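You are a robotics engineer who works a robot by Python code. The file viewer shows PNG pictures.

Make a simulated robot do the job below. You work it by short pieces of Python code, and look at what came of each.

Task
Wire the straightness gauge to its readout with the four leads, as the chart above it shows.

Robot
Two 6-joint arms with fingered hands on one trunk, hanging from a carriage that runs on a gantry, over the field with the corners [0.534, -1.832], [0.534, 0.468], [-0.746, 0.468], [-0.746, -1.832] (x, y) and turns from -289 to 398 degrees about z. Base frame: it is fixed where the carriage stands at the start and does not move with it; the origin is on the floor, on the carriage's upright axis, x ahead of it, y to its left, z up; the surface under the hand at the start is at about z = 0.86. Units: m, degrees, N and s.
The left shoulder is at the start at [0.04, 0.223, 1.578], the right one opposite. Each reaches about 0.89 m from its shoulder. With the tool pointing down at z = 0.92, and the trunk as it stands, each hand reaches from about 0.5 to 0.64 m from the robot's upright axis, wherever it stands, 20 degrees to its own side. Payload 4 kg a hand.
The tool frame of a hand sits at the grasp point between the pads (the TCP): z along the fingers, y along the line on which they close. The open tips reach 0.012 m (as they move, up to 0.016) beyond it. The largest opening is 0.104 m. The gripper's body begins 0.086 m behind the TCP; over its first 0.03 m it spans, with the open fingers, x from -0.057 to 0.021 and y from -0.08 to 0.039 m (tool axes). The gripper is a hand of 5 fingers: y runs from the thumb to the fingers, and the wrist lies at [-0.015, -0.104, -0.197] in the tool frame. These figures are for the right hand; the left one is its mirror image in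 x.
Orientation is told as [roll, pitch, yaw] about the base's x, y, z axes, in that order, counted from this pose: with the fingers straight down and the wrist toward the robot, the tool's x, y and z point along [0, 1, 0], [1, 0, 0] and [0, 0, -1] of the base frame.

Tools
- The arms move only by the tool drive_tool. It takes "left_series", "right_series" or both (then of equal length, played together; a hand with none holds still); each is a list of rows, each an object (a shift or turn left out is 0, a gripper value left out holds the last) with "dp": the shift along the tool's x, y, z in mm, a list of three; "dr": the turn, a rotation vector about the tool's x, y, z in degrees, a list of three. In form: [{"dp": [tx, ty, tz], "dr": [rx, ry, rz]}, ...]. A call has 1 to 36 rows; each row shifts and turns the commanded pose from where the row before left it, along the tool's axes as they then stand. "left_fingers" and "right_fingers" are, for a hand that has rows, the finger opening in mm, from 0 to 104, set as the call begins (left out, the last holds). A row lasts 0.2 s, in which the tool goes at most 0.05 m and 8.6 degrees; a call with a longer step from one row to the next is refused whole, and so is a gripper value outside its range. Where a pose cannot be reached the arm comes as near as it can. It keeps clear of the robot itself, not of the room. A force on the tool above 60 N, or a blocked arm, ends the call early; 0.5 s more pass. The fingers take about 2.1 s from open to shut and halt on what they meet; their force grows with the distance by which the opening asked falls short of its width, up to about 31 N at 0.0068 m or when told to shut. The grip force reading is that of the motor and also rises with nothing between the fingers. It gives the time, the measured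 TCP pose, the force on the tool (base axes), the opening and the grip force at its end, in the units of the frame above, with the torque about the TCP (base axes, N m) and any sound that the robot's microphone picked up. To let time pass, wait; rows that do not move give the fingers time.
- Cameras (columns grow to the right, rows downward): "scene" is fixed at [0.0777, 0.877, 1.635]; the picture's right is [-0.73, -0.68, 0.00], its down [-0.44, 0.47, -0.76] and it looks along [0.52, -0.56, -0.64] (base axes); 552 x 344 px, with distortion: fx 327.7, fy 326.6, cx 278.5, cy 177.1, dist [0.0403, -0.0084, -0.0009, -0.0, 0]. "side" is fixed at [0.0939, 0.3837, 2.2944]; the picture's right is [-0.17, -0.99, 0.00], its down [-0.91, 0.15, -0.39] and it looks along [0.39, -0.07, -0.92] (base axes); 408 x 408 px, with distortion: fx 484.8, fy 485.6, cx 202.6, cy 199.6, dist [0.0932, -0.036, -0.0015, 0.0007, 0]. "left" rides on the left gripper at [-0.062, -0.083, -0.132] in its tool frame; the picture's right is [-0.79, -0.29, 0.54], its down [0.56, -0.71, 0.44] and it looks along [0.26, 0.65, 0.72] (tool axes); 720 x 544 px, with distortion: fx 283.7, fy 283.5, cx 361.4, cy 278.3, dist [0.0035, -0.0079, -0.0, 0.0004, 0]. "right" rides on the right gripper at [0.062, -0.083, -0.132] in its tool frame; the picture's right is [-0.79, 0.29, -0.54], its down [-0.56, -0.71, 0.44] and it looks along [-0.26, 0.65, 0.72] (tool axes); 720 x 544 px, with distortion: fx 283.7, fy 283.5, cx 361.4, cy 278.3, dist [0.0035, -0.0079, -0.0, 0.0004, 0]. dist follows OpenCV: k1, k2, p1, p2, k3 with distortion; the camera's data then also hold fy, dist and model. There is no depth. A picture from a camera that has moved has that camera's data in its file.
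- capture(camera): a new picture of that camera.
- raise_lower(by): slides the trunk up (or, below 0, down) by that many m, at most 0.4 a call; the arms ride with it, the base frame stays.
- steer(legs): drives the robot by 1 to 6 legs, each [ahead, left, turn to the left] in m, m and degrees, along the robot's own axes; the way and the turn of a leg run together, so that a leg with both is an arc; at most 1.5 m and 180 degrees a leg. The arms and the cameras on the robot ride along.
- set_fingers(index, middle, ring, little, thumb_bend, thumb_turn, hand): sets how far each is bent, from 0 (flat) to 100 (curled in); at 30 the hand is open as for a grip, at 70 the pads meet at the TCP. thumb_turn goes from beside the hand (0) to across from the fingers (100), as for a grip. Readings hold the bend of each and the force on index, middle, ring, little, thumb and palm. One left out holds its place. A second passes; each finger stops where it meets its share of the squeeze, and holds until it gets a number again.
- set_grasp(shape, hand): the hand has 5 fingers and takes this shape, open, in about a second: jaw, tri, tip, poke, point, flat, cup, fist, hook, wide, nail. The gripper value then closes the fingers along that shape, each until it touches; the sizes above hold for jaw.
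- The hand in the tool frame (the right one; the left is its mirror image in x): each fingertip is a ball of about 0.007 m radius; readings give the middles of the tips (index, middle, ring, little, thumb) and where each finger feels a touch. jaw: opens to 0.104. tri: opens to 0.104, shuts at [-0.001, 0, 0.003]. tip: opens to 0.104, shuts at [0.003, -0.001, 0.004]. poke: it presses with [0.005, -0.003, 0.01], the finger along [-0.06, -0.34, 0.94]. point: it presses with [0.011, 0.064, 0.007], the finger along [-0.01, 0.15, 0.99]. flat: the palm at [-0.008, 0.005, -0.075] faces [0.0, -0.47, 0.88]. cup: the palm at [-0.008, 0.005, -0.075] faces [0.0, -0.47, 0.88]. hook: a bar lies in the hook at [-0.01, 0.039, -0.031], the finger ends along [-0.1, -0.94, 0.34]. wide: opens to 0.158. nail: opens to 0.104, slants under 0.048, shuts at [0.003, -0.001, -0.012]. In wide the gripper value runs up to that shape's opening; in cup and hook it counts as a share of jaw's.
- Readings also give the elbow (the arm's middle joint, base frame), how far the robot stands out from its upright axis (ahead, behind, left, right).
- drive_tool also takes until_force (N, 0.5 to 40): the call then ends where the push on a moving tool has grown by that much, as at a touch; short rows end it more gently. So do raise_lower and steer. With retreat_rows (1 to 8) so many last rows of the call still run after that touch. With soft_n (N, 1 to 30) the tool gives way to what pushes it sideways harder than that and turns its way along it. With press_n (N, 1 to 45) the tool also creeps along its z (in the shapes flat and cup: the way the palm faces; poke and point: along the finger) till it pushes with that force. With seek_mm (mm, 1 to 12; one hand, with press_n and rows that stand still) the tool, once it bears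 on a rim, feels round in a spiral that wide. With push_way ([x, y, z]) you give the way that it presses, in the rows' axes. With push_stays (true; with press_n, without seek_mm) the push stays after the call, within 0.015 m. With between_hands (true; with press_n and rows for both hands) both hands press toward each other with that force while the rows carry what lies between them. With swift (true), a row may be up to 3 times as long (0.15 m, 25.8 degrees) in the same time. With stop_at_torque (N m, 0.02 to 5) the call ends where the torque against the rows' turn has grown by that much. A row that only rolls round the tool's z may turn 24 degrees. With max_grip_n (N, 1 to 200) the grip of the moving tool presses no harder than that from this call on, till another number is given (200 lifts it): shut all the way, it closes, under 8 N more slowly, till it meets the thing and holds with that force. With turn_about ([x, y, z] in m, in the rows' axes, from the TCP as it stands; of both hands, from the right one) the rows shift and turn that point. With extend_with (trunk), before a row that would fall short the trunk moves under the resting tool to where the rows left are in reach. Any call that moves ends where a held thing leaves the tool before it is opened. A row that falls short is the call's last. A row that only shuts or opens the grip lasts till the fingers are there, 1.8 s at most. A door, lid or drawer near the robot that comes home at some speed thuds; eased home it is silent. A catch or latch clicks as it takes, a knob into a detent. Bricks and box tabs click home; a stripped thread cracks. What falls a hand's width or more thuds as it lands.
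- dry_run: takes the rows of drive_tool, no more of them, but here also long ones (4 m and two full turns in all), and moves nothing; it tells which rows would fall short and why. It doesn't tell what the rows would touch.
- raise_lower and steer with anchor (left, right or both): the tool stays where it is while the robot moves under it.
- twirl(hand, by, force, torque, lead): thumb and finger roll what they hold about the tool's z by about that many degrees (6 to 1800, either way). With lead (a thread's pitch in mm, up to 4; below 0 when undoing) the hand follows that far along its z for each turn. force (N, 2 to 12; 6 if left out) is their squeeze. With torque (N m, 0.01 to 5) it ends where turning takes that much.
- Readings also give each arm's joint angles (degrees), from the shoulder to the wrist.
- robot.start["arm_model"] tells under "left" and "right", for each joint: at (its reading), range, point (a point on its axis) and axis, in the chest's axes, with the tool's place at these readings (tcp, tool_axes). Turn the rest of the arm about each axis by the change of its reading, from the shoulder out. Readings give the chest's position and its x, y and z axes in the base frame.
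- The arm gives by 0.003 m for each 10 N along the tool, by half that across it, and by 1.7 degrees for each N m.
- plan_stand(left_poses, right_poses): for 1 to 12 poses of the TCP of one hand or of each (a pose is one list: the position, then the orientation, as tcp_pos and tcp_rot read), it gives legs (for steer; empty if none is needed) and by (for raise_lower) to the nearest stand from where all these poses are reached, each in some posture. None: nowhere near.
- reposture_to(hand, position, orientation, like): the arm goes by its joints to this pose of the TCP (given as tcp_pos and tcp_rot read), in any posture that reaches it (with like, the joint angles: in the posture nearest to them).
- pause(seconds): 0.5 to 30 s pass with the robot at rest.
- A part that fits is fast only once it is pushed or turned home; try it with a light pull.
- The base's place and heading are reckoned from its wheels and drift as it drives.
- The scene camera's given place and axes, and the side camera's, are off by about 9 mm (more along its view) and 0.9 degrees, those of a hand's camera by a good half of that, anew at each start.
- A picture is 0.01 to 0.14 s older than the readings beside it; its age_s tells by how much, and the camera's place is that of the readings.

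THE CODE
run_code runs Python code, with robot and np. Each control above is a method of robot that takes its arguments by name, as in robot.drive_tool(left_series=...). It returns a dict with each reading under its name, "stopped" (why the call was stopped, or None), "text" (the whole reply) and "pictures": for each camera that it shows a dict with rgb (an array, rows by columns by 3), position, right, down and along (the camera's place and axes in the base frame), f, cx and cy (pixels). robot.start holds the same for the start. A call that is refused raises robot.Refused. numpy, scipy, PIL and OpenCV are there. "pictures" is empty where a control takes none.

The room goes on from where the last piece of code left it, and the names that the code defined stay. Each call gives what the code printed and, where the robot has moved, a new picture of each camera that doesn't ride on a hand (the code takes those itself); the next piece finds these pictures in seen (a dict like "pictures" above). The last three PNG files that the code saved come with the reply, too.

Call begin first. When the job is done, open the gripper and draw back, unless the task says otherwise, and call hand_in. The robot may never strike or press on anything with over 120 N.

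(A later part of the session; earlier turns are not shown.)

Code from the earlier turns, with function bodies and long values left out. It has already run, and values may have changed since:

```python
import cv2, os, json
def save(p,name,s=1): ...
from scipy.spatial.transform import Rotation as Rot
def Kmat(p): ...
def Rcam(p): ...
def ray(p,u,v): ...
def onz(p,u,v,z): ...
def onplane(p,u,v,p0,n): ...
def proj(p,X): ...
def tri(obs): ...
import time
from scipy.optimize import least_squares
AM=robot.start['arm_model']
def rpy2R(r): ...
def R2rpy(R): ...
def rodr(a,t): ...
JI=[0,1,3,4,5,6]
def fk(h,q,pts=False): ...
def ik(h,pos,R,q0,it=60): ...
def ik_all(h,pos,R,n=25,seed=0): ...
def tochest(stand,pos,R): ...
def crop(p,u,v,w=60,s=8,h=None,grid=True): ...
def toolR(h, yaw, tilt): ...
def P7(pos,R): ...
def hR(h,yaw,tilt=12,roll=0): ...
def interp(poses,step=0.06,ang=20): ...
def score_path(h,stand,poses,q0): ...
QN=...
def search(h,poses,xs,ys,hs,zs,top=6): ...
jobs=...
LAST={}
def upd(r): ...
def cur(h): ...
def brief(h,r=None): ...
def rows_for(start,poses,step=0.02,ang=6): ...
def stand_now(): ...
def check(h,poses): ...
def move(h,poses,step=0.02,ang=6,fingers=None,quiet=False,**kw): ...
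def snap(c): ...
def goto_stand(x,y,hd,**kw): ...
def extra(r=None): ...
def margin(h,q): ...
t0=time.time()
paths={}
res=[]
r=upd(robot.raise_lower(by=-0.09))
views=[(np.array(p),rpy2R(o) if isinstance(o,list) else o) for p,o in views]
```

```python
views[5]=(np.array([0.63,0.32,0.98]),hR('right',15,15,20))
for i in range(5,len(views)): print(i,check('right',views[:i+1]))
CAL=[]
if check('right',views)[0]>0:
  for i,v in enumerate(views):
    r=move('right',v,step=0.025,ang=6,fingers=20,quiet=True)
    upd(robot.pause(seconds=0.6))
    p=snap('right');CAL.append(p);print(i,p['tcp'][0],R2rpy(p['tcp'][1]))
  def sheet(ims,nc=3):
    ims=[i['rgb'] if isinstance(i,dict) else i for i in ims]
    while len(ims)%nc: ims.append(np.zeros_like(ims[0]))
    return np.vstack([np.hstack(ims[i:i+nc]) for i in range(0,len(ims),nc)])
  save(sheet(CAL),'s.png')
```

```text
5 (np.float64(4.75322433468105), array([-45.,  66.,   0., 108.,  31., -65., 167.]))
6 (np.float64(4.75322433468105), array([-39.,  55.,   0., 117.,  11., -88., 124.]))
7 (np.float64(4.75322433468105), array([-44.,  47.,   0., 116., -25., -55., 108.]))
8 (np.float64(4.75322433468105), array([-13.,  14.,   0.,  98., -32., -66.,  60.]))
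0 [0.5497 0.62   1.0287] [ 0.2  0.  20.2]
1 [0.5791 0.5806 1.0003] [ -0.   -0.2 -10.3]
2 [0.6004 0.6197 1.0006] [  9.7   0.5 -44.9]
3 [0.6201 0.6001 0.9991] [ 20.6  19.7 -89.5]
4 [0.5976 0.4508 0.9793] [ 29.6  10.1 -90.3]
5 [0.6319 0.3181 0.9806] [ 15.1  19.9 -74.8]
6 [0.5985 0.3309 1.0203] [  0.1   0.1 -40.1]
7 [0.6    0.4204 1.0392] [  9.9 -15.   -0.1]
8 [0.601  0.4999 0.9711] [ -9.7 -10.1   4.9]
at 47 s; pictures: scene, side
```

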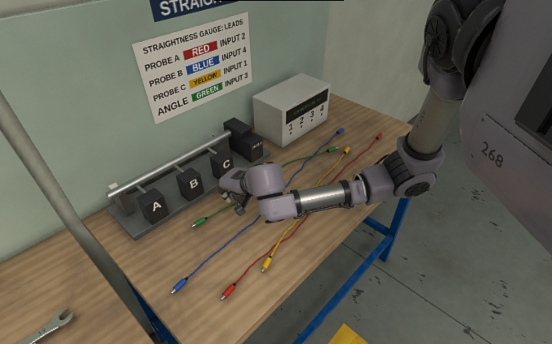

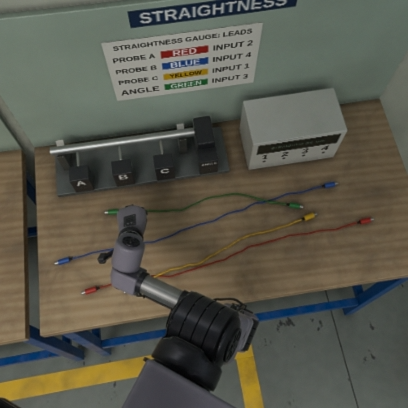

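View /workdir/runs/start0/s.png

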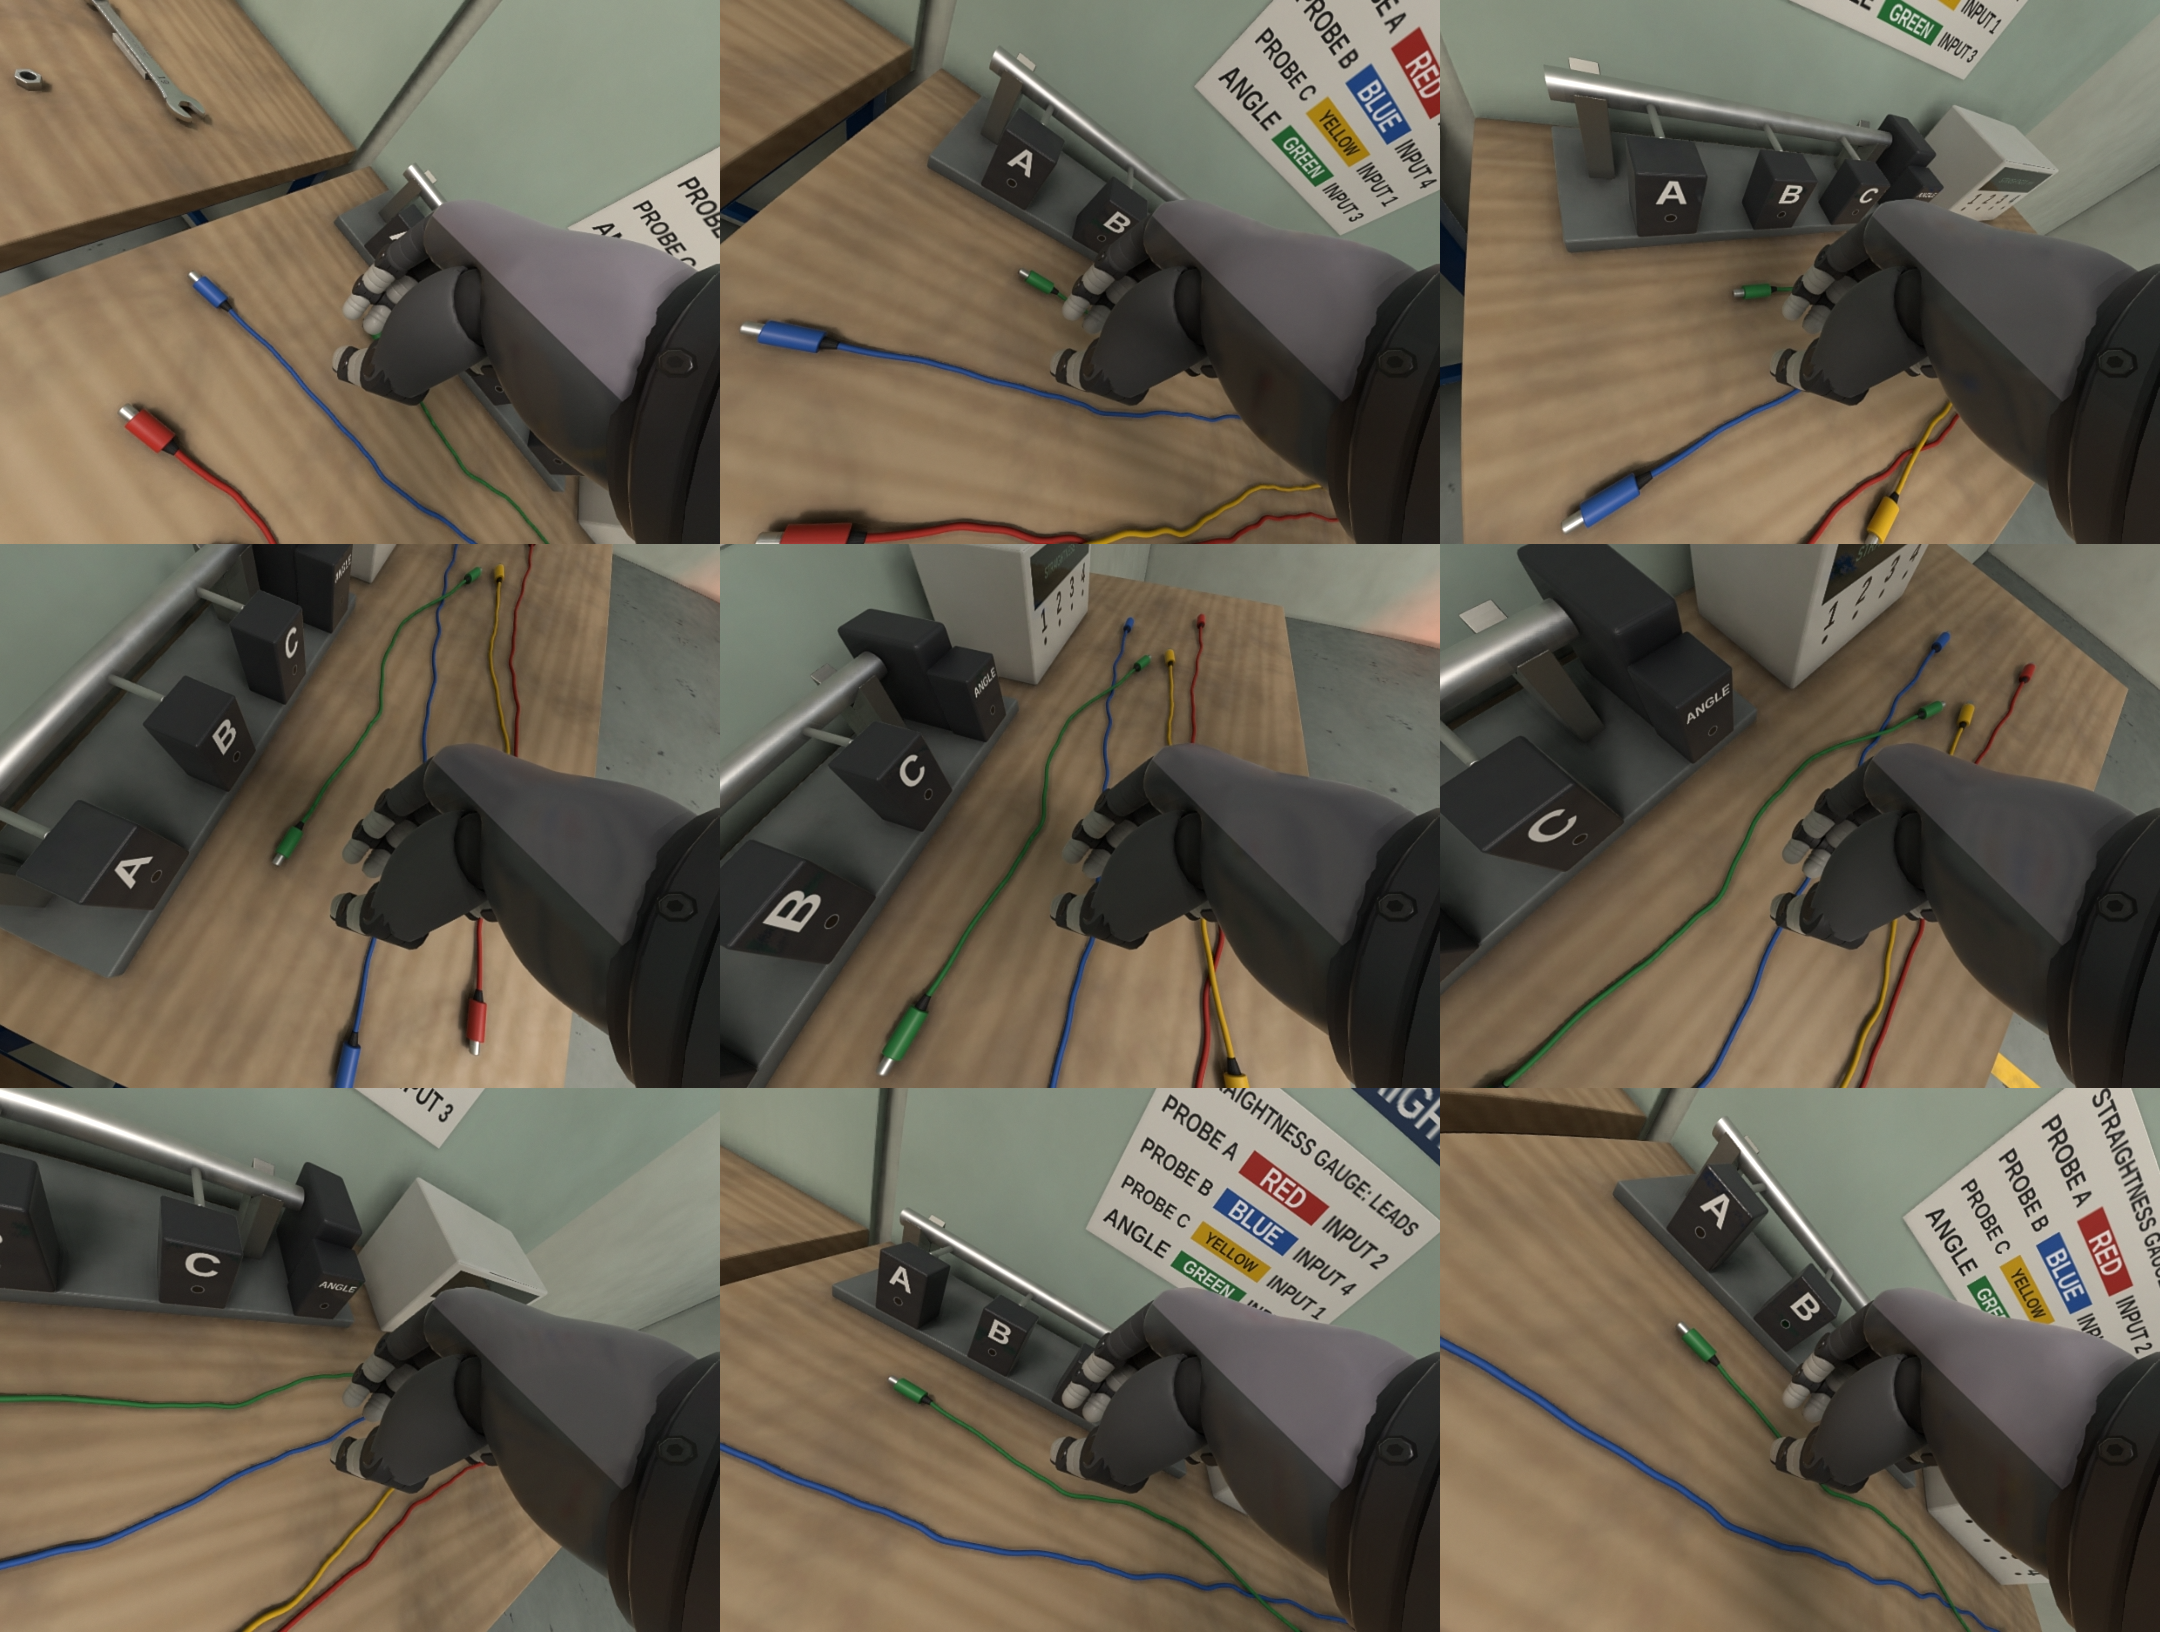

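```python
NOM={'right':(np.array([0.062,-0.083,-0.132]),),'left':(np.array([-0.062,-0.083,-0.132]),)}
def camtool(p):
    t,R=p['tcp'];return R.T@(p['position']-t),R.T@Rcam(p)
for p in CAL[:4]: print(camtool(p)[0],Rot.from_matrix(camtool(p)[1]).as_rotvec())
CORR={'right':np.zeros(6),'left':np.zeros(6)}
def corr(p,h,c=None,d=None):
    c=CORR[h] if c is None else c
    q=dict(p);Rc=Rcam(p);pos=np.array(p['position'])+Rc@c[:3];Rn=Rc@Rot.from_rotvec(c[3:]).as_matrix()
    if d is not None:
        t=p['tcp'][0];Rd=Rot.from_rotvec(d[3:]).as_matrix();pos=t+Rd@(pos-t)+d[:3];Rn=Rd@Rn
    q['position']=pos;q['right'],q['down'],q['along']=Rn.T;return q
def rectify(p,c,e1,e2,half=0.012,res=0.0002,gray=True):
    n=int(round(half/res));g=np.arange(-n,n+1)*res
    X=np.array(c)+g[None,:,None]*np.array(e1)+g[:,None,None]*np.array(e2)
    uv=proj(p,X.reshape(-1,3)).reshape(2*n+1,2*n+1,2).astype(np.float32)
    im=p['rgb'].astype(np.float32)
    if gray: im=im.mean(2)
    return cv2.remap(im,uv[...,0],uv[...,1],cv2.INTER_CUBIC)
E1=np.array([0,-1.,0]);E2=np.array([0,0,-1.])
def findsock(p,c,kind='ring',half=0.014):
    res=0.0002;im=rectify(p,c,E1,E2,half,res)
    g=np.arange(-38,39)*res;rr=np.hypot(g[None],g[:,None])
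    if kind=='ring': T=np.where(rr<0.0046,0,np.where(rr<0.0058,2.2,1.0))
    else: T=np.where(rr<0.0048,0,1.0)
    T=cv2.GaussianBlur(T.astype(np.float32),(0,0),3)
    m=cv2.matchTemplate(im,T,cv2.TM_CCOEFF_NORMED);_,mx,_,loc=cv2.minMaxLoc(m)
    n=(m.shape[0]-1)/2;X=np.array(c)+(loc[0]-n)*res*E1+(loc[1]-n)*res*E2
    return proj(p,X)[0],mx,X
def colmask(im,col):
    hsv=cv2.cvtColor(im,cv2.COLOR_RGB2HSV).astype(int);H,S,V=hsv[...,0],hsv[...,1],hsv[...,2]
    if col=='g': return (H>45)&(H<85)&(S>85)&(V>25)
    if col=='b': return (H>98)&(H<125)&(S>85)&(V>30)
    if col=='r': return ((H<7)|(H>170))&(S>140)&(V>35)
    if col=='y': return (H>17)&(H<32)&(S>165)&(V>60)
def blob(p,u,v,col,k=0):
    m=colmask(p['rgb'],col).astype(np.uint8)
    m=cv2.morphologyEx(m,cv2.MORPH_CLOSE,np.ones((3,3),np.uint8))
    if k: m=cv2.morphologyEx(m,cv2.MORPH_OPEN,cv2.getStructuringElement(cv2.MORPH_ELLIPSE,(k,k)))
    n,l,st,ce=cv2.connectedComponentsWithStats(m)
    ys,xs=np.nonzero(m);i=np.argmin((xs-u)**2+(ys-v)**2);L=l[ys[i],xs[i]]
    pts=np.c_[np.nonzero(l==L)[::-1]];hull=cv2.convexHull(pts.astype(np.int32));M=cv2.moments(hull)
    return np.array([M['m10']/M['m00'],M['m01']/M['m00']]),hull[:,0,:]
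raw={0:{'b':(209,291),'r':(148,431)},
1:{'A':(1011,183),'g':(1040,282),'b':(790,337),'cg':(1302,155),'cy':(1338,135),'cb':(1378,103)},
2:{'A':(1670,217),'B':(1781,215),'g':(1757,291),'b':(1612,503),'cg':(1910,22)},
3:{'A':(156,876),'B':(237,757),'C':(295,670),'g':(290,840),'r':(477,1020)},
4:{'B':(831,921),'C':(928,793),'G':(993,709),'g':(908,1034),'1':(1045,641),'2':(1059,621)},
5:{'C':(1580,838),'G':(1713,730),'1':(1826,639),'2':(1860,611)},
6:{'C':(197,1289),'G':(324,1305)},
7:{'A':(898,1301),'B':(991,1352),'g':(909,1389),'cy':(1230,1252),'cb':(1255,1220),'cr':(1283,1188)},
8:{'A':(1700,1232),'B':(1785,1324),'g':(1698,1343),'cb':(2065,1272),'cr':(2105,1250)}}
obs=[];pat=[]
for i,d in raw.items():
    p=CAL[i]
    for n,(u,v) in d.items():
        u-=720*(i%3);v-=544*(i//3)
        if n in 'ABCG12':
            c=onplane(p,u,v,[0.78,0,0],[1,0,0]);uv,mx,X=findsock(p,c,'ring' if n in 'ABCG' else 'dot');pat.append(np.clip(rectify(p,X,E1,E2,0.012,0.0002,False)*(2.5 if n in 'ABCG' else 1),0,255).astype(np.uint8))
            print(i,n,(uv-[u,v]).round(1),round(mx,2),X)
            obs.append((i,n,uv,1.0))
        elif n[0]!='c':
            uv,_=blob(p,u,v,n,5);obs.append((i,n,uv,0.5));print(i,n,(uv-[u,v]).round(1))
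        else:
            uv,hull=blob(p,u,v,n[1]);W=np.array([onplane(p,a,b,[0.97,0,0],[1,0,0]) for a,b in hull])
            M=cv2.moments((W[:,1:]*1000).astype(np.float32));uv=proj(p,[0.97,M['m10']/M['m00']/1000,M['m01']/M['m00']/1000])[0]
            obs.append((i,n,uv,0.7));print(i,n,(uv-[u,v]).round(1))
save(sheet(pat,7),'s.png')
```

```text
[ 0.0626 -0.082  -0.1328] [-0.615   0.8295  2.4572]
[ 0.0606 -0.082  -0.1335] [-0.6138  0.8295  2.4557]
[ 0.0615 -0.0836 -0.1322] [-0.6114  0.8293  2.4566]
[ 0.063  -0.0833 -0.1334] [-0.6129  0.8285  2.4584]
0 b [1.  0.7]
0 r [ 1.8 -0.4]
1 A [ 0.3 -0.5] 0.86 [0.78   0.6477 0.9034]
1 g [-0.3  0.3]
1 b [ 1.  -0.6]
1 cg [-3.6  0.7]
1 cy [ 0.9 -0.8]
1 cb [1.5 4.1]
2 A [0.2 0.7] 0.89 [0.78   0.647  0.9016]
2 B [ 0.2 -0.8] 0.84 [0.78   0.5144 0.8992]
2 g [-0.6 -0.5]
2 b [-3. -3.]
2 cg [2.3 3.5]
3 A [ 0.  -0.3] 0.85 [0.78  0.646 0.904]
3 B [-0.8 -0.9] 0.88 [0.78   0.5142 0.9012]
3 C [-0.7 -0.3] 0.75 [0.78   0.3798 0.8983]
3 g [-0.7  1.5]
3 r [-0.9  0.3]
4 B [0.6 0.2] 0.85 [0.78   0.5141 0.9062]
4 C [0.  0.9] 0.88 [0.78   0.3828 0.9041]
4 G [-0.6  0.5] 0.79 [0.78   0.2397 0.9021]
4 g [-3.4 -1. ]
4 1 [ 0.1 -0.4] 0.94 [0.78   0.0526 0.8992]
4 2 [0.2 1.2] 0.93 [ 0.78   -0.0159  0.8982]
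5 C [-0.4  0.7] 0.85 [0.78   0.3877 0.9004]
5 G [-0.6  0.2] 0.85 [0.78   0.2442 0.897 ]
5 1 [-1.7  0.1] 0.95 [0.78   0.0547 0.8925]
5 2 [-0.5  3.4] 0.13 [ 0.78   -0.0338  0.8823]
6 C [0.2 0. ] 0.88 [0.78   0.3859 0.9015]
6 G [-0.1  0.5] 0.88 [0.78   0.2433 0.8988]
7 A [-0.5 -0.2] 0.85 [0.78   0.6522 0.9074]
7 B [ 0.7 -0.1] 0.84 [0.78   0.5223 0.9052]
7 g [0.8 1.2]
7 cy [0.5 0.5]
7 cb [0.5 2.7]
7 cr [0.6 1.1]
8 A [-0.2 -0. ] 0.87 [0.78   0.6459 0.9059]
8 B [-0.1 -0.5] 0.9 [0.78   0.5156 0.9037]
8 g [0.8 1.9]
8 cb [-0.3  3.1]
8 cr [0.7 4.2]
at 47 s; pictures: s.png
```

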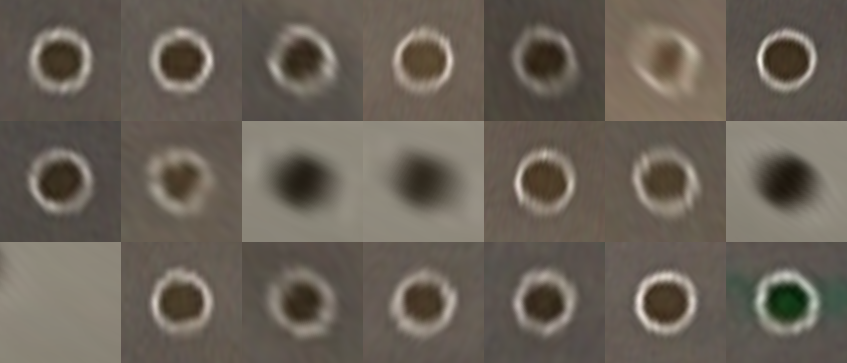

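```python
obs=[o for o in obs if not(o[0]==5 and o[1]=='2') and o[1] not in('cr','2')]
def BA(h,pics,obs,sp=0.0005,sr=0.1,fixc=None,verbose=True):
    names=sorted({o[1] for o in obs});X0=[]
    for n in names: X0.append(tri([(corr(pics[i],h),*uv) for i,m,uv,w in obs if m==n])[0])
    nv=len(pics)
    def un(x): return (x[:6] if fixc is None else fixc),x[6:6+6*nv].reshape(nv,6),x[6+6*nv:].reshape(-1,3)
    def res(x,raw=False):
        c,D,X=un(x);ps=[corr(p,h,c,D[i]) for i,p in enumerate(pics)]
        e=np.array([(proj(ps[i],X[names.index(n)])[0]-uv)*(1 if raw else w/0.35) for i,n,uv,w in obs])
        if raw: return e
        return np.r_[e.ravel(),(D[:,:3]/sp).ravel(),(D[:,3:]/np.radians(sr)).ravel(),x[:3]/0.005,x[3:6]/np.radians(0.6)]
    x0=np.r_[CORR[h],np.zeros(6*nv),np.ravel(X0)]
    s=least_squares(res,x0,x_scale=0.001,loss='soft_l1',f_scale=2)
    c,D,X=un(s.x);cov=np.linalg.inv(s.jac.T@s.jac);sd=np.sqrt(np.diag(cov))
    if verbose:
        print('cost',round(s.cost,1),'n',len(obs),'rms',res(s.x,True).std().round(2),'c mm',(c[:3]*1000).round(1),'deg',np.degrees(c[3:]).round(2),'sd',(sd[:3]*1000).round(1),np.degrees(sd[3:6]).round(2))
        print('D rms',(D[:,:3].std()*1000).round(2),np.degrees(D[:,3:].std()).round(3))
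        for n,x,e in zip(names,X,sd[6+6*nv:].reshape(-1,3)): print(n,x,(e*1000).round(1))
    return c,dict(zip(names,X))
c1,X1=BA('right',CAL,obs)
ct=np.mean([camtool(p)[0] for p in CAL],0);cR=Rot.from_matrix([camtool(p)[1] for p in CAL]).mean().as_matrix()
def fromtcp(p,ct,cR):
    q=dict(p);t,R=p['tcp'];q['position']=t+R@ct;q['right'],q['down'],q['along']=(R@cR).T;return q
c2,X2=BA('right',[fromtcp(p,ct,cR) for p in CAL],obs)
print(ct)
```

```text
cost 13.9 n 37 rms 0.22 c mm [ 3.7 -1.7 -7.6] deg [-0.07  0.25 -0.71] sd [1.4 1.2 1.3] [0.18 0.2  0.16]
D rms 0.32 0.04
1 [0.7725 0.0689 0.9124] [2.2 4.3 3.7]
A [0.7735 0.6471 0.9126] [1.1 0.6 1.7]
B [0.7731 0.5173 0.9126] [0.9 0.5 1.5]
C [0.7733 0.3871 0.9119] [0.9 0.6 1.6]
G [0.7728 0.2477 0.9123] [1.3 1.3 2.2]
b [0.5604 0.7305 0.8718] [1.  1.  3.2]
cb [0.9713 0.2858 1.1934] [3.8 2.1 2. ]
cg [0.9162 0.3372 1.1014] [6.6 5.9 1.8]
cy [0.971  0.286  1.1461] [4.1 2.2 1.9]
g [0.6939 0.5688 0.8731] [0.9 0.5 1.7]
r [0.4575 0.6568 0.8731] [0.9 0.8 2.6]
cost 9.7 n 37 rms 0.22 c mm [ 2.4  0.7 -4.5] deg [ 0.06  0.16 -0.59] sd [1.4 1.1 1.3] [0.18 0.2  0.15]
D rms 0.22 0.033
1 [0.7729 0.0678 0.908 ] [2.2 4.4 3.7]
A [0.7737 0.6474 0.9091] [1.1 0.6 1.7]
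B [0.7735 0.5177 0.9087] [0.9 0.5 1.5]
C [0.7738 0.3875 0.908 ] [0.9 0.6 1.6]
G [0.7735 0.2475 0.908 ] [1.3 1.3 2.2]
b [0.561 0.731 0.867] [0.9 1.  3.1]
cb [0.9697 0.2863 1.1893] [3.7 2.1 1.9]
cg [0.9178 0.3354 1.097 ] [6.5 6.  1.8]
cy [0.9695 0.2864 1.142 ] [4.  2.2 1.8]
g [0.6946 0.5691 0.869 ] [0.9 0.5 1.7]
r [0.4575 0.657  0.8663] [0.9 0.8 2.6]
[ 0.0618 -0.0823 -0.1329]
at 47 s; pictures: none, as the robot has not moved
```

```python
CT={'right':np.array([0.062,-0.083,-0.132]),'left':np.array([-0.062,-0.083,-0.132])}
CR={'right':cR}
def fuse(p,h):
    q=fromtcp(p,CT[h],CR[h]);return q
c3,X3=BA('right',[fuse(p,'right') for p in CAL],obs,verbose=True)
CORR['right']=c3
def cam(p,h): return corr(fuse(p,h),h)
def toolcam(p,h):
    q=dict(p);q['tcp']=(np.zeros(3),np.eye(3));return cam(q,h)
def drawpts(o,pts,u,v,w,s,col=(255,0,255),h=None,closed=True):
    h=h or w;u0,v0=int(round(u-w)),int(round(v-h))
    P=((np.array(pts)-[u0,v0])*s*16).round().astype(np.int32)
    cv2.polylines(o,[P],closed,col,1,cv2.LINE_AA,4)
def sphere(pc,c,r):
    d=np.array(c)-pc['position'];L=np.linalg.norm(d);d/=L;a=np.cross(d,[0.3,0.5,0.8]);a/=np.linalg.norm(a);b=np.cross(d,a)
    t=np.linspace(0,2*np.pi,40);return proj(pc,c+r*(np.cos(t)[:,None]*a+np.sin(t)[:,None]*b))
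p=snap('right');pc=toolcam(p,'right');o=crop(p,370,330,60,8)
q=dict(p);q['tcp']=(np.zeros(3),np.eye(3));pn=fuse(q,'right')
for i in (0,1,4):
    drawpts(o,sphere(pc,LAST['right_fingertips'][i],0.007),370,330,60,8);drawpts(o,sphere(pn,LAST['right_fingertips'][i],0.007),370,330,60,8,(0,255,255))
print(LAST['right_fingertips'])
save(o,'c.png')
```

```text
cost 9.8 n 37 rms 0.22 c mm [ 3.1 -0.  -4.6] deg [ 0.07  0.17 -0.58] sd [1.4 1.1 1.3] [0.18 0.2  0.15]
D rms 0.22 0.033
1 [0.7729 0.0678 0.908 ] [2.2 4.4 3.7]
A [0.7737 0.6474 0.909 ] [1.1 0.6 1.7]
B [0.7736 0.5177 0.9087] [0.9 0.5 1.5]
C [0.7739 0.3875 0.908 ] [0.9 0.6 1.6]
G [0.7735 0.2475 0.908 ] [1.3 1.3 2.2]
b [0.561  0.731  0.8669] [0.9 1.  3.1]
cb [0.9697 0.2863 1.1893] [3.7 2.1 1.9]
cg [0.9179 0.3354 1.097 ] [6.5 6.  1.8]
cy [0.9695 0.2864 1.142 ] [4.  2.2 1.8]
g [0.6946 0.5691 0.8689] [0.9 0.5 1.7]
r [0.4575 0.657  0.8662] [0.9 0.8 2.6]
[[0.0076, 0.0172, 0.0035], [-0.0099, 0.0175, 0.0044], [-0.0261, -0.0066, -0.0557], [-0.0423, -0.0098, -0.0614], [-0.0003, -0.0184, 0.0032]]
at 47 s; pictures: c.png
```

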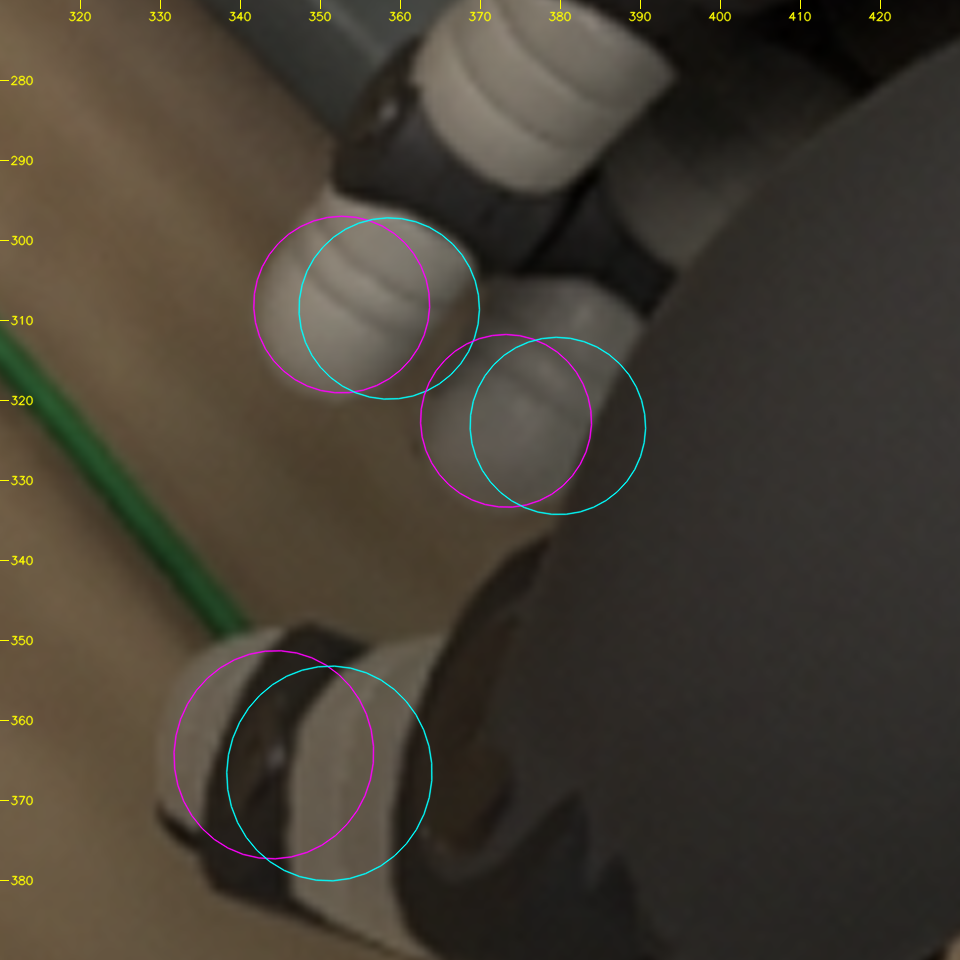

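```python
def dirv(yaw,pit=0): 
    y,p_=np.radians([yaw,pit]);return np.array([np.cos(y)*np.cos(p_),np.sin(y)*np.cos(p_),np.sin(p_)])
def circ(c,a,r,n=40):
    u=np.cross(a,[0.1,0.2,0.97]);u/=np.linalg.norm(u);v=np.cross(a,u);t=np.linspace(0,2*np.pi,n,endpoint=False)
    return c+r*(np.cos(t)[:,None]*u+np.sin(t)[:,None]*v)
def cylhull(pc,c,a,r,s0,s1,r1=None):
    P=proj(pc,np.r_[circ(c+a*s0,a,r),circ(c+a*s1,a,r1 or r)])
    return cv2.convexHull(P.astype(np.float32))[:,0,:].astype(float)
def sdist(H,pts):
    A=H;B=np.roll(H,-1,0);E=B-A;L=np.maximum((E**2).sum(1),1e-12)
    D=pts[:,None,:]-A[None];t=np.clip((D*E).sum(2)/L,0,1);d=np.linalg.norm(D-t[...,None]*E,axis=2).min(1)
    cr=E[None,:,0]*D[...,1]-E[None,:,1]*D[...,0];ins=(cr>=-1e-9).all(1)|(cr<=1e-9).all(1)
    return np.where(ins,-d,d)
def chroma(im,col):
    f=im.astype(np.float32);R,G,B=f[...,0],f[...,1],f[...,2]
    return {'g':G-R*0.9-B*0.1,'b':B-R,'r':R-G*1.0-0.25*G,'y':(R+G)/2-1.55*B}[col]
def contour(p,u,v,col,w=55,k=5,S=4):
    u0,v0=int(u-w),int(v-w);M=np.array([[S,0,-u0*S],[0,S,-v0*S]],float)
    im=cv2.warpAffine(p['rgb'],M,(2*w*S,2*w*S),flags=cv2.INTER_CUBIC)
    m=colmask(im,col).astype(np.uint8)
    m=cv2.morphologyEx(m,cv2.MORPH_CLOSE,np.ones((9,9),np.uint8))
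    m=cv2.morphologyEx(m,cv2.MORPH_OPEN,cv2.getStructuringElement(cv2.MORPH_ELLIPSE,(k*S//2+1,k*S//2+1)))
    n,l=cv2.connectedComponents(m);ys,xs=np.nonzero(m);i=np.argmin((xs-w*S)**2+(ys-w*S)**2);m=(l==l[ys[i],xs[i]]).astype(np.uint8)
    # refine with the half level of the chroma
    ch=chroma(im,col);inn=np.median(ch[m>0]);ring=(cv2.dilate(m,np.ones((25,25),np.uint8))>0)&~(cv2.dilate(m,np.ones((13,13),np.uint8))>0)
    out=np.median(ch[ring]);m2=((ch>out+(inn-out)*0.42)&(cv2.dilate(m,np.ones((11,11),np.uint8))>0)).astype(np.uint8)
    m2=cv2.morphologyEx(m2,cv2.MORPH_CLOSE,np.ones((9,9),np.uint8))
    cs,_=cv2.findContours(m2,cv2.RETR_EXTERNAL,cv2.CHAIN_APPROX_NONE);c=max(cs,key=cv2.contourArea)[:,0,:]
    return c[::4]/S+[u0,v0]
BR,BL,PR,PL=0.0075,0.032,0.0043,0.012
def drawplug(o,pc,c,a,u,v,w,s):
    drawpts(o,cylhull(pc,c,a,BR,-BL/2,BL/2),u,v,w,s);drawpts(o,cylhull(pc,c,a,PR,BL/2,BL/2+PL),u,v,w,s,(0,255,255))
ims=[]
for col,vs,yaw in [('g',[1,2,3,4,7,8],86),('b',[0,1,2],100),('r',[0,3],100)]:
    pcs=[cam(CAL[i],'right') for i in vs];cs=[contour(CAL[i],*proj(pc,X3[col])[0],col) for i,pc in zip(vs,pcs)]
    def res(x): return np.concatenate([sdist(cylhull(pc,x[:3],dirv(x[3]*1000),x[4],-x[5]/2,x[5]/2),c-x[6+2*j:8+2*j]*1000) for j,(pc,c) in enumerate(zip(pcs,cs))]+[x[6:]*1000*3])
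    s_=least_squares(res,np.r_[X3[col],yaw/1000,BR,BL,np.zeros(2*len(vs))],loss='soft_l1',f_scale=0.5,x_scale=0.001,diff_step=None,jac='3-point')
    print(col,s_.x[:3],s_.x[3:6]*1000,np.abs(res(s_.x)).mean())
    for i,pc,c in list(zip(vs,pcs,cs))[-3:]:
        u,v=proj(pc,X3[col])[0];o=crop(CAL[i],u,v,50,4,grid=False);drawplug(o,pc,s_.x[:3],dirv(s_.x[3]*1000),u,v,50,4);drawpts(o,c,u,v,50,4,(255,255,255));ims.append(o)
save(sheet(ims,4),'s.png')
```

```text
g [0.6946 0.5687 0.8687] [85.1005  7.6255 30.3678] 0.24409985512574378
b [0.5614 0.7309 0.8657] [97.6631  7.7295 31.337 ] 0.233634833067576
r [0.4573 0.6564 0.8664] [98.2376  7.6761 31.6992] 0.19760039675127344
at 47 s; pictures: s.png
```

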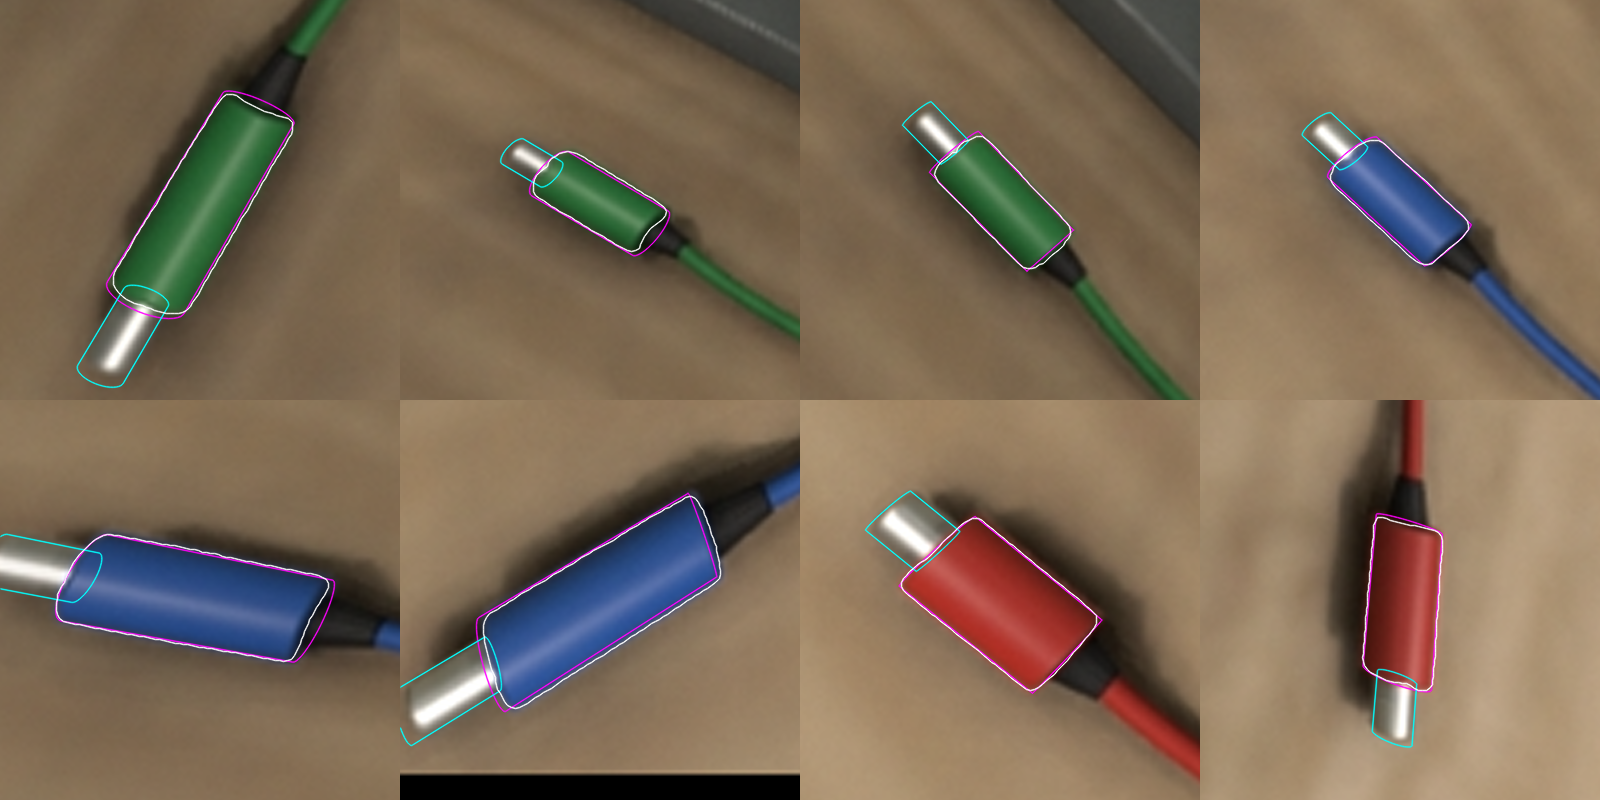

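```python
BR=0.0076
ZP=0.8675
SOCK={k:X3[k].copy() for k in 'ABCG'}
def fit_table(h,p,col,guess,yaw,z=None,show=True,name='c.png'):
    z=z or ZP;pc=cam(p,h);u,v=proj(pc,[guess[0],guess[1],z])[0];ct_=contour(p,u,v,col)
    uv=ct_.mean(0);g=onz(pc,*uv,z)
    def res(x): return sdist(cylhull(pc,np.array([x[0],x[1],z]),dirv(x[2]*1000),BR,-BL/2+0.0003,BL/2-0.0003),ct_)
    s_=least_squares(res,[g[0],g[1],yaw/1000],loss='soft_l1',f_scale=0.5,x_scale=0.001,jac='3-point')
    c=np.array([s_.x[0],s_.x[1],z]);yw=s_.x[2]*1000
    print('plug',col,c,round(yw,1),'res',np.abs(res(s_.x)).mean().round(2))
    if show:
        u,v=uv;o=crop(p,u,v,70,5);drawplug(o,pc,c,dirv(yw),u,v,70,5);drawpts(o,ct_,u,v,70,5,(255,255,255));save(o,name)
    return c,yw
TILT=8;FWD=0.003
def pick_pose(h,c,yaw,dz,tilt=None):
    a=dirv(yaw);return (np.array([c[0],c[1],ZP])-a*FWD+[0,0,dz],hR(h,yaw,TILT if tilt is None else tilt,0))
c,yw=np.array([0.6946,0.5687,ZP]),85.1
w=[pick_pose('right',c,yw,0.10),pick_pose('right',c,yw,0.045)]
print(check('right',w+[pick_pose('right',c,yw,0.004)]))
move('right',w,fingers=36)
upd(robot.pause(seconds=0.6));p=snap('right');c,yw=fit_table('right',p,'g',c,yw);save(p,'r.png',1.5)
```

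```text
(np.float64(35.23991570003673), array([ 10.,  17.,   0.,  58., -16., -43.,  71.]))
right pos [0.6954, 0.5652, 0.9134] rot [7.4, 0.0, -4.6] F [1.1, -0.3, 0.6] T [0.01, 0.0, -0.02] open 0.0335 grip 0.0 q [7.9, 18.3, 0.0, 68.7, -12.3, -51.9, 67.5] stopped: None
   err mm [ 1.1 -0.5  0.9] deg 0.67
plug g [0.6967 0.5682 0.8675] 85.5 res 1.36
at 49 s; pictures: scene, side, c.png, r.png
```

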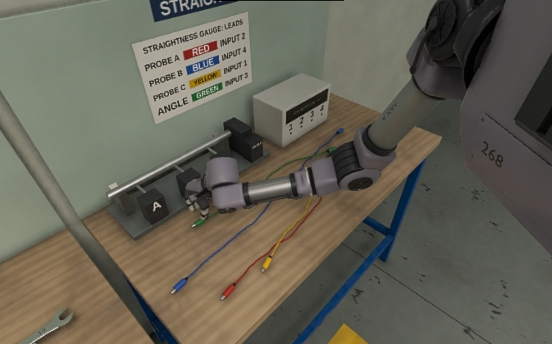

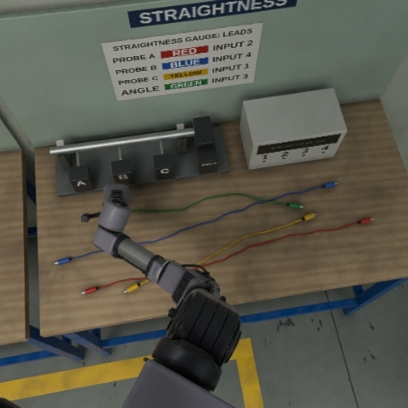

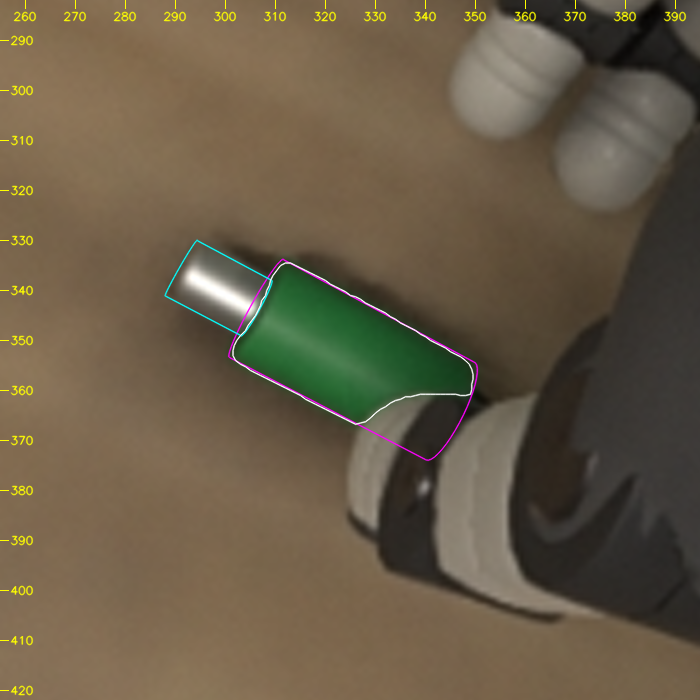

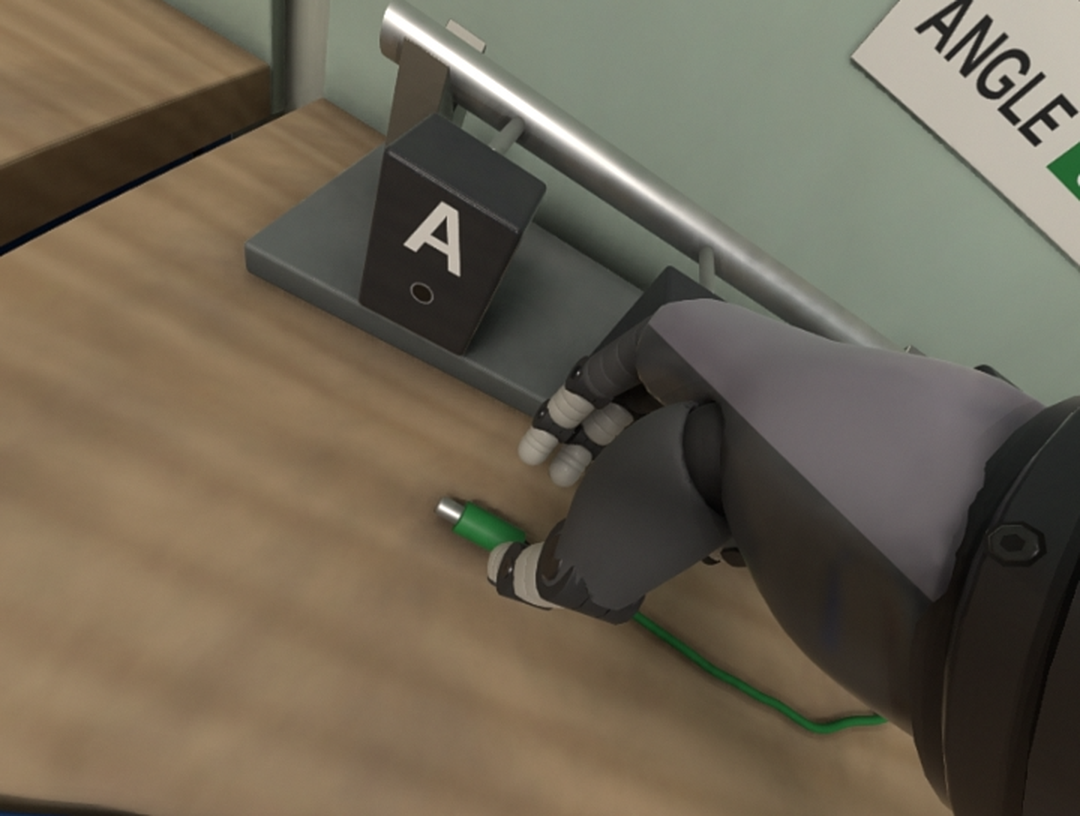

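```python
c=np.array([0.6960,0.5684,ZP]);yw=85.3
move('right',pick_pose('right',c,yw,0.016),step=0.01,fingers=28)
r=move('right',pick_pose('right',c,yw,-0.001),step=0.002,until_force=2.0);extra(r)
print(r['right_fingertips'],r['right_finger forces'])
t,R=cur('right');print([ (t+R@np.array(f)).round(4) for f in r['right_fingertips']])
p=snap('right');save(crop(p,350,330,90,5),'c.png')
```

```text
right pos [0.6952, 0.567, 0.881] rot [8.2, 0.0, -4.8] F [-0.1, -0.9, -0.4] T [0.01, 0.02, -0.01] open 0.0246 grip 0.0 q [9.6, 17.1, 0.0, 60.3, -14.7, -44.9, 69.8] stopped: None
   err mm [-0.6  1.6 -2.5] deg 0.22
STOPPED stopped in row 7 (right hand): the force on the tool changed by as much as was asked; the commanded pose now lies on the row's line, as far along as the tool got
right pos [0.6965, 0.5663, 0.8738] rot [8.2, 0.0, -4.8] F [-0.4, -0.5, 2.0] T [-0.02, -0.06, -0.01] open 0.0254 grip 0.1 q [10.4, 16.8, 0.0, 57.7, -15.6, -43.0, 70.6] stopped: stopped in row 7 (right hand): the force on the tool changed by as much as was asked; the commanded pose now lies on the row's line, as far along as the tool got
   err mm [0.7 0.9 7.3] deg 0.22
right joints allow a turn about the tool's z of: [60.0, -90.0]
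stopped in row 7 (right hand): the force on the tool changed by as much as was asked; the commanded pose now lies on the row's line, as far along as the tool got
[[0.0073, 0.0209, 0.0039], [-0.0101, 0.0212, 0.0035], [-0.0262, -0.0066, -0.0563], [-0.0425, -0.0099, -0.0608], [-0.0004, -0.023, 0.0022]] [0.0, 1.9, 0.0, 0.0, 0.1, 0.0]
[array([0.718 , 0.5723, 0.871 ]), array([0.7168, 0.5551, 0.8689]), array([0.6871, 0.533 , 0.9258]), array([0.6824, 0.5166, 0.9279]), array([0.6736, 0.5681, 0.8716])]
at 52 s; pictures: scene, side, c.png
```

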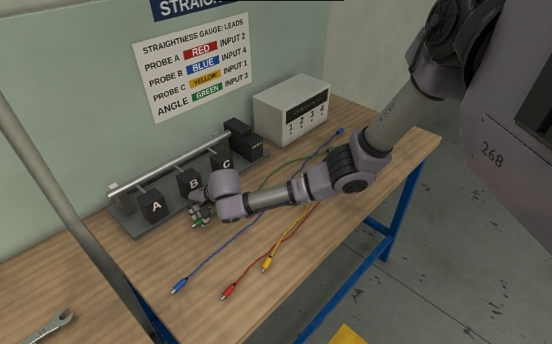

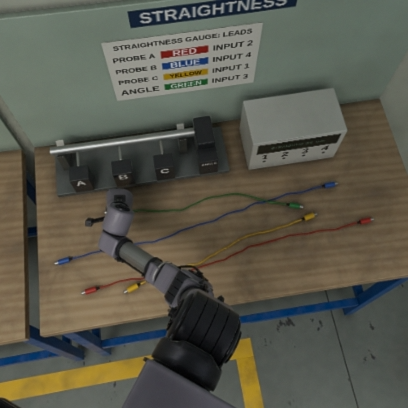

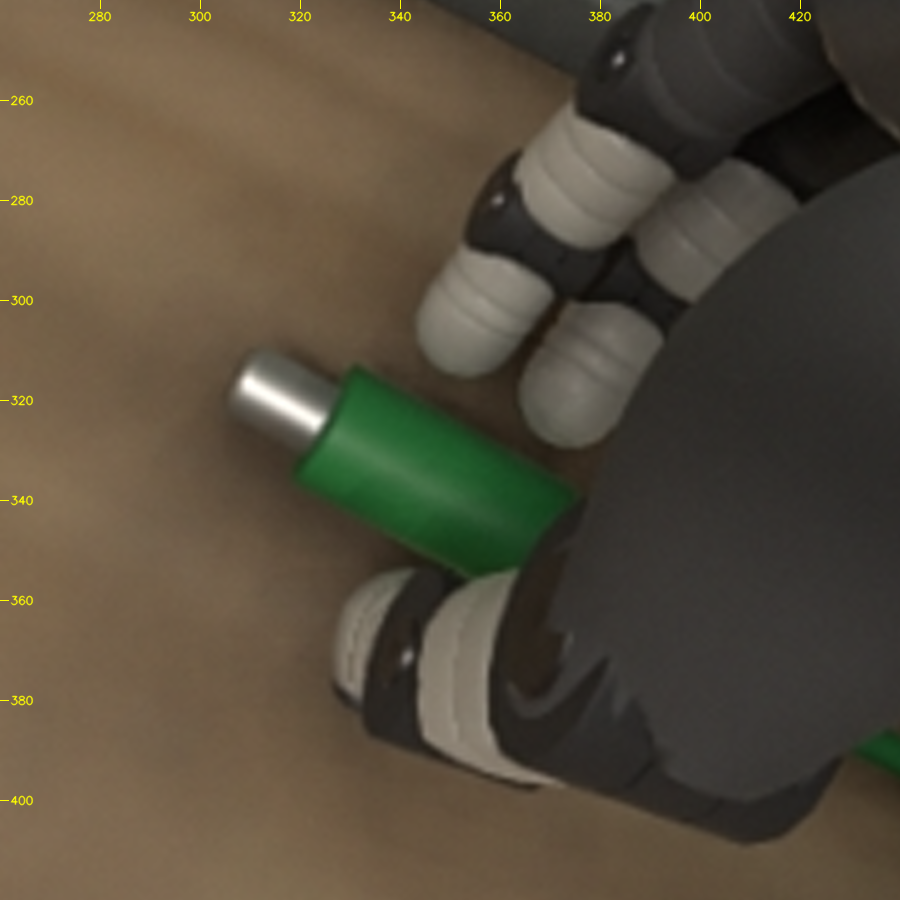

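```python
ZP=0.8685
def fing(h):
    r=LAST;print('tips',[r[h+'_fingertips'][i] for i in (0,1,4)],'ff',r[h+'_finger forces'],'open',r[h+'_opening'],'grip',r[h+'_grasp_force'],'F',r.get(h+'_mean force',r[h+'_ft_force']))
r=upd(robot.drive_tool(right_series=[{}]*4,right_fingers=0,max_grip_n=25));brief('right');fing('right');extra(r)
p1=snap('right')
t,R=cur('right')
r=move('right',(t+[0,0,0.03],R),step=0.005);upd(robot.pause(seconds=0.6));fing('right');extra(r)
p=snap('right');save(np.hstack([crop(p1,350,330,70,5),crop(p,350,330,70,5)]),'c.png')
```

```text
right pos [0.6964, 0.5661, 0.8739] rot [8.3, -0.1, -4.7] F [-2.1, 0.1, 3.4] T [0.0, 0.0, -0.02] open 0.0077 grip 24.9 q [10.3, 16.9, 0.0, 57.8, -15.5, -43.0, 70.5] stopped: None
tips [[0.0058, 0.0116, 0.0037], [-0.0105, 0.0131, 0.004], [-0.0005, -0.0117, 0.0027]] ff [13.2, 10.7, 0.1, 0.0, 24.3, 0.1] open 0.0077 grip 24.9 F [-0.28, -0.07, 2.09]
right joints allow a turn about the tool's z of: [60.0, -90.0]
right pos [0.6954, 0.5632, 0.904] rot [8.1, 0.0, -4.6] F [-0.2, -0.2, -0.5] T [0.01, 0.01, 0.0] open 0.0077 grip 24.7 q [8.0, 18.2, 0.0, 66.6, -12.5, -49.4, 68.3] stopped: None
   err mm [-1.  -2.9  0.1] deg 0.24
tips [[0.0058, 0.0116, 0.0037], [-0.0105, 0.0131, 0.004], [-0.0005, -0.0117, 0.0027]] ff [12.3, 10.8, 0.1, 0.1, 22.6, 0.1] open 0.0077 grip 25.0 F [0.0, -0.07, -0.06]
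right joints allow a turn about the tool's z of: [70.0, -100.0]
at 57 s; pictures: scene, side, c.png
```

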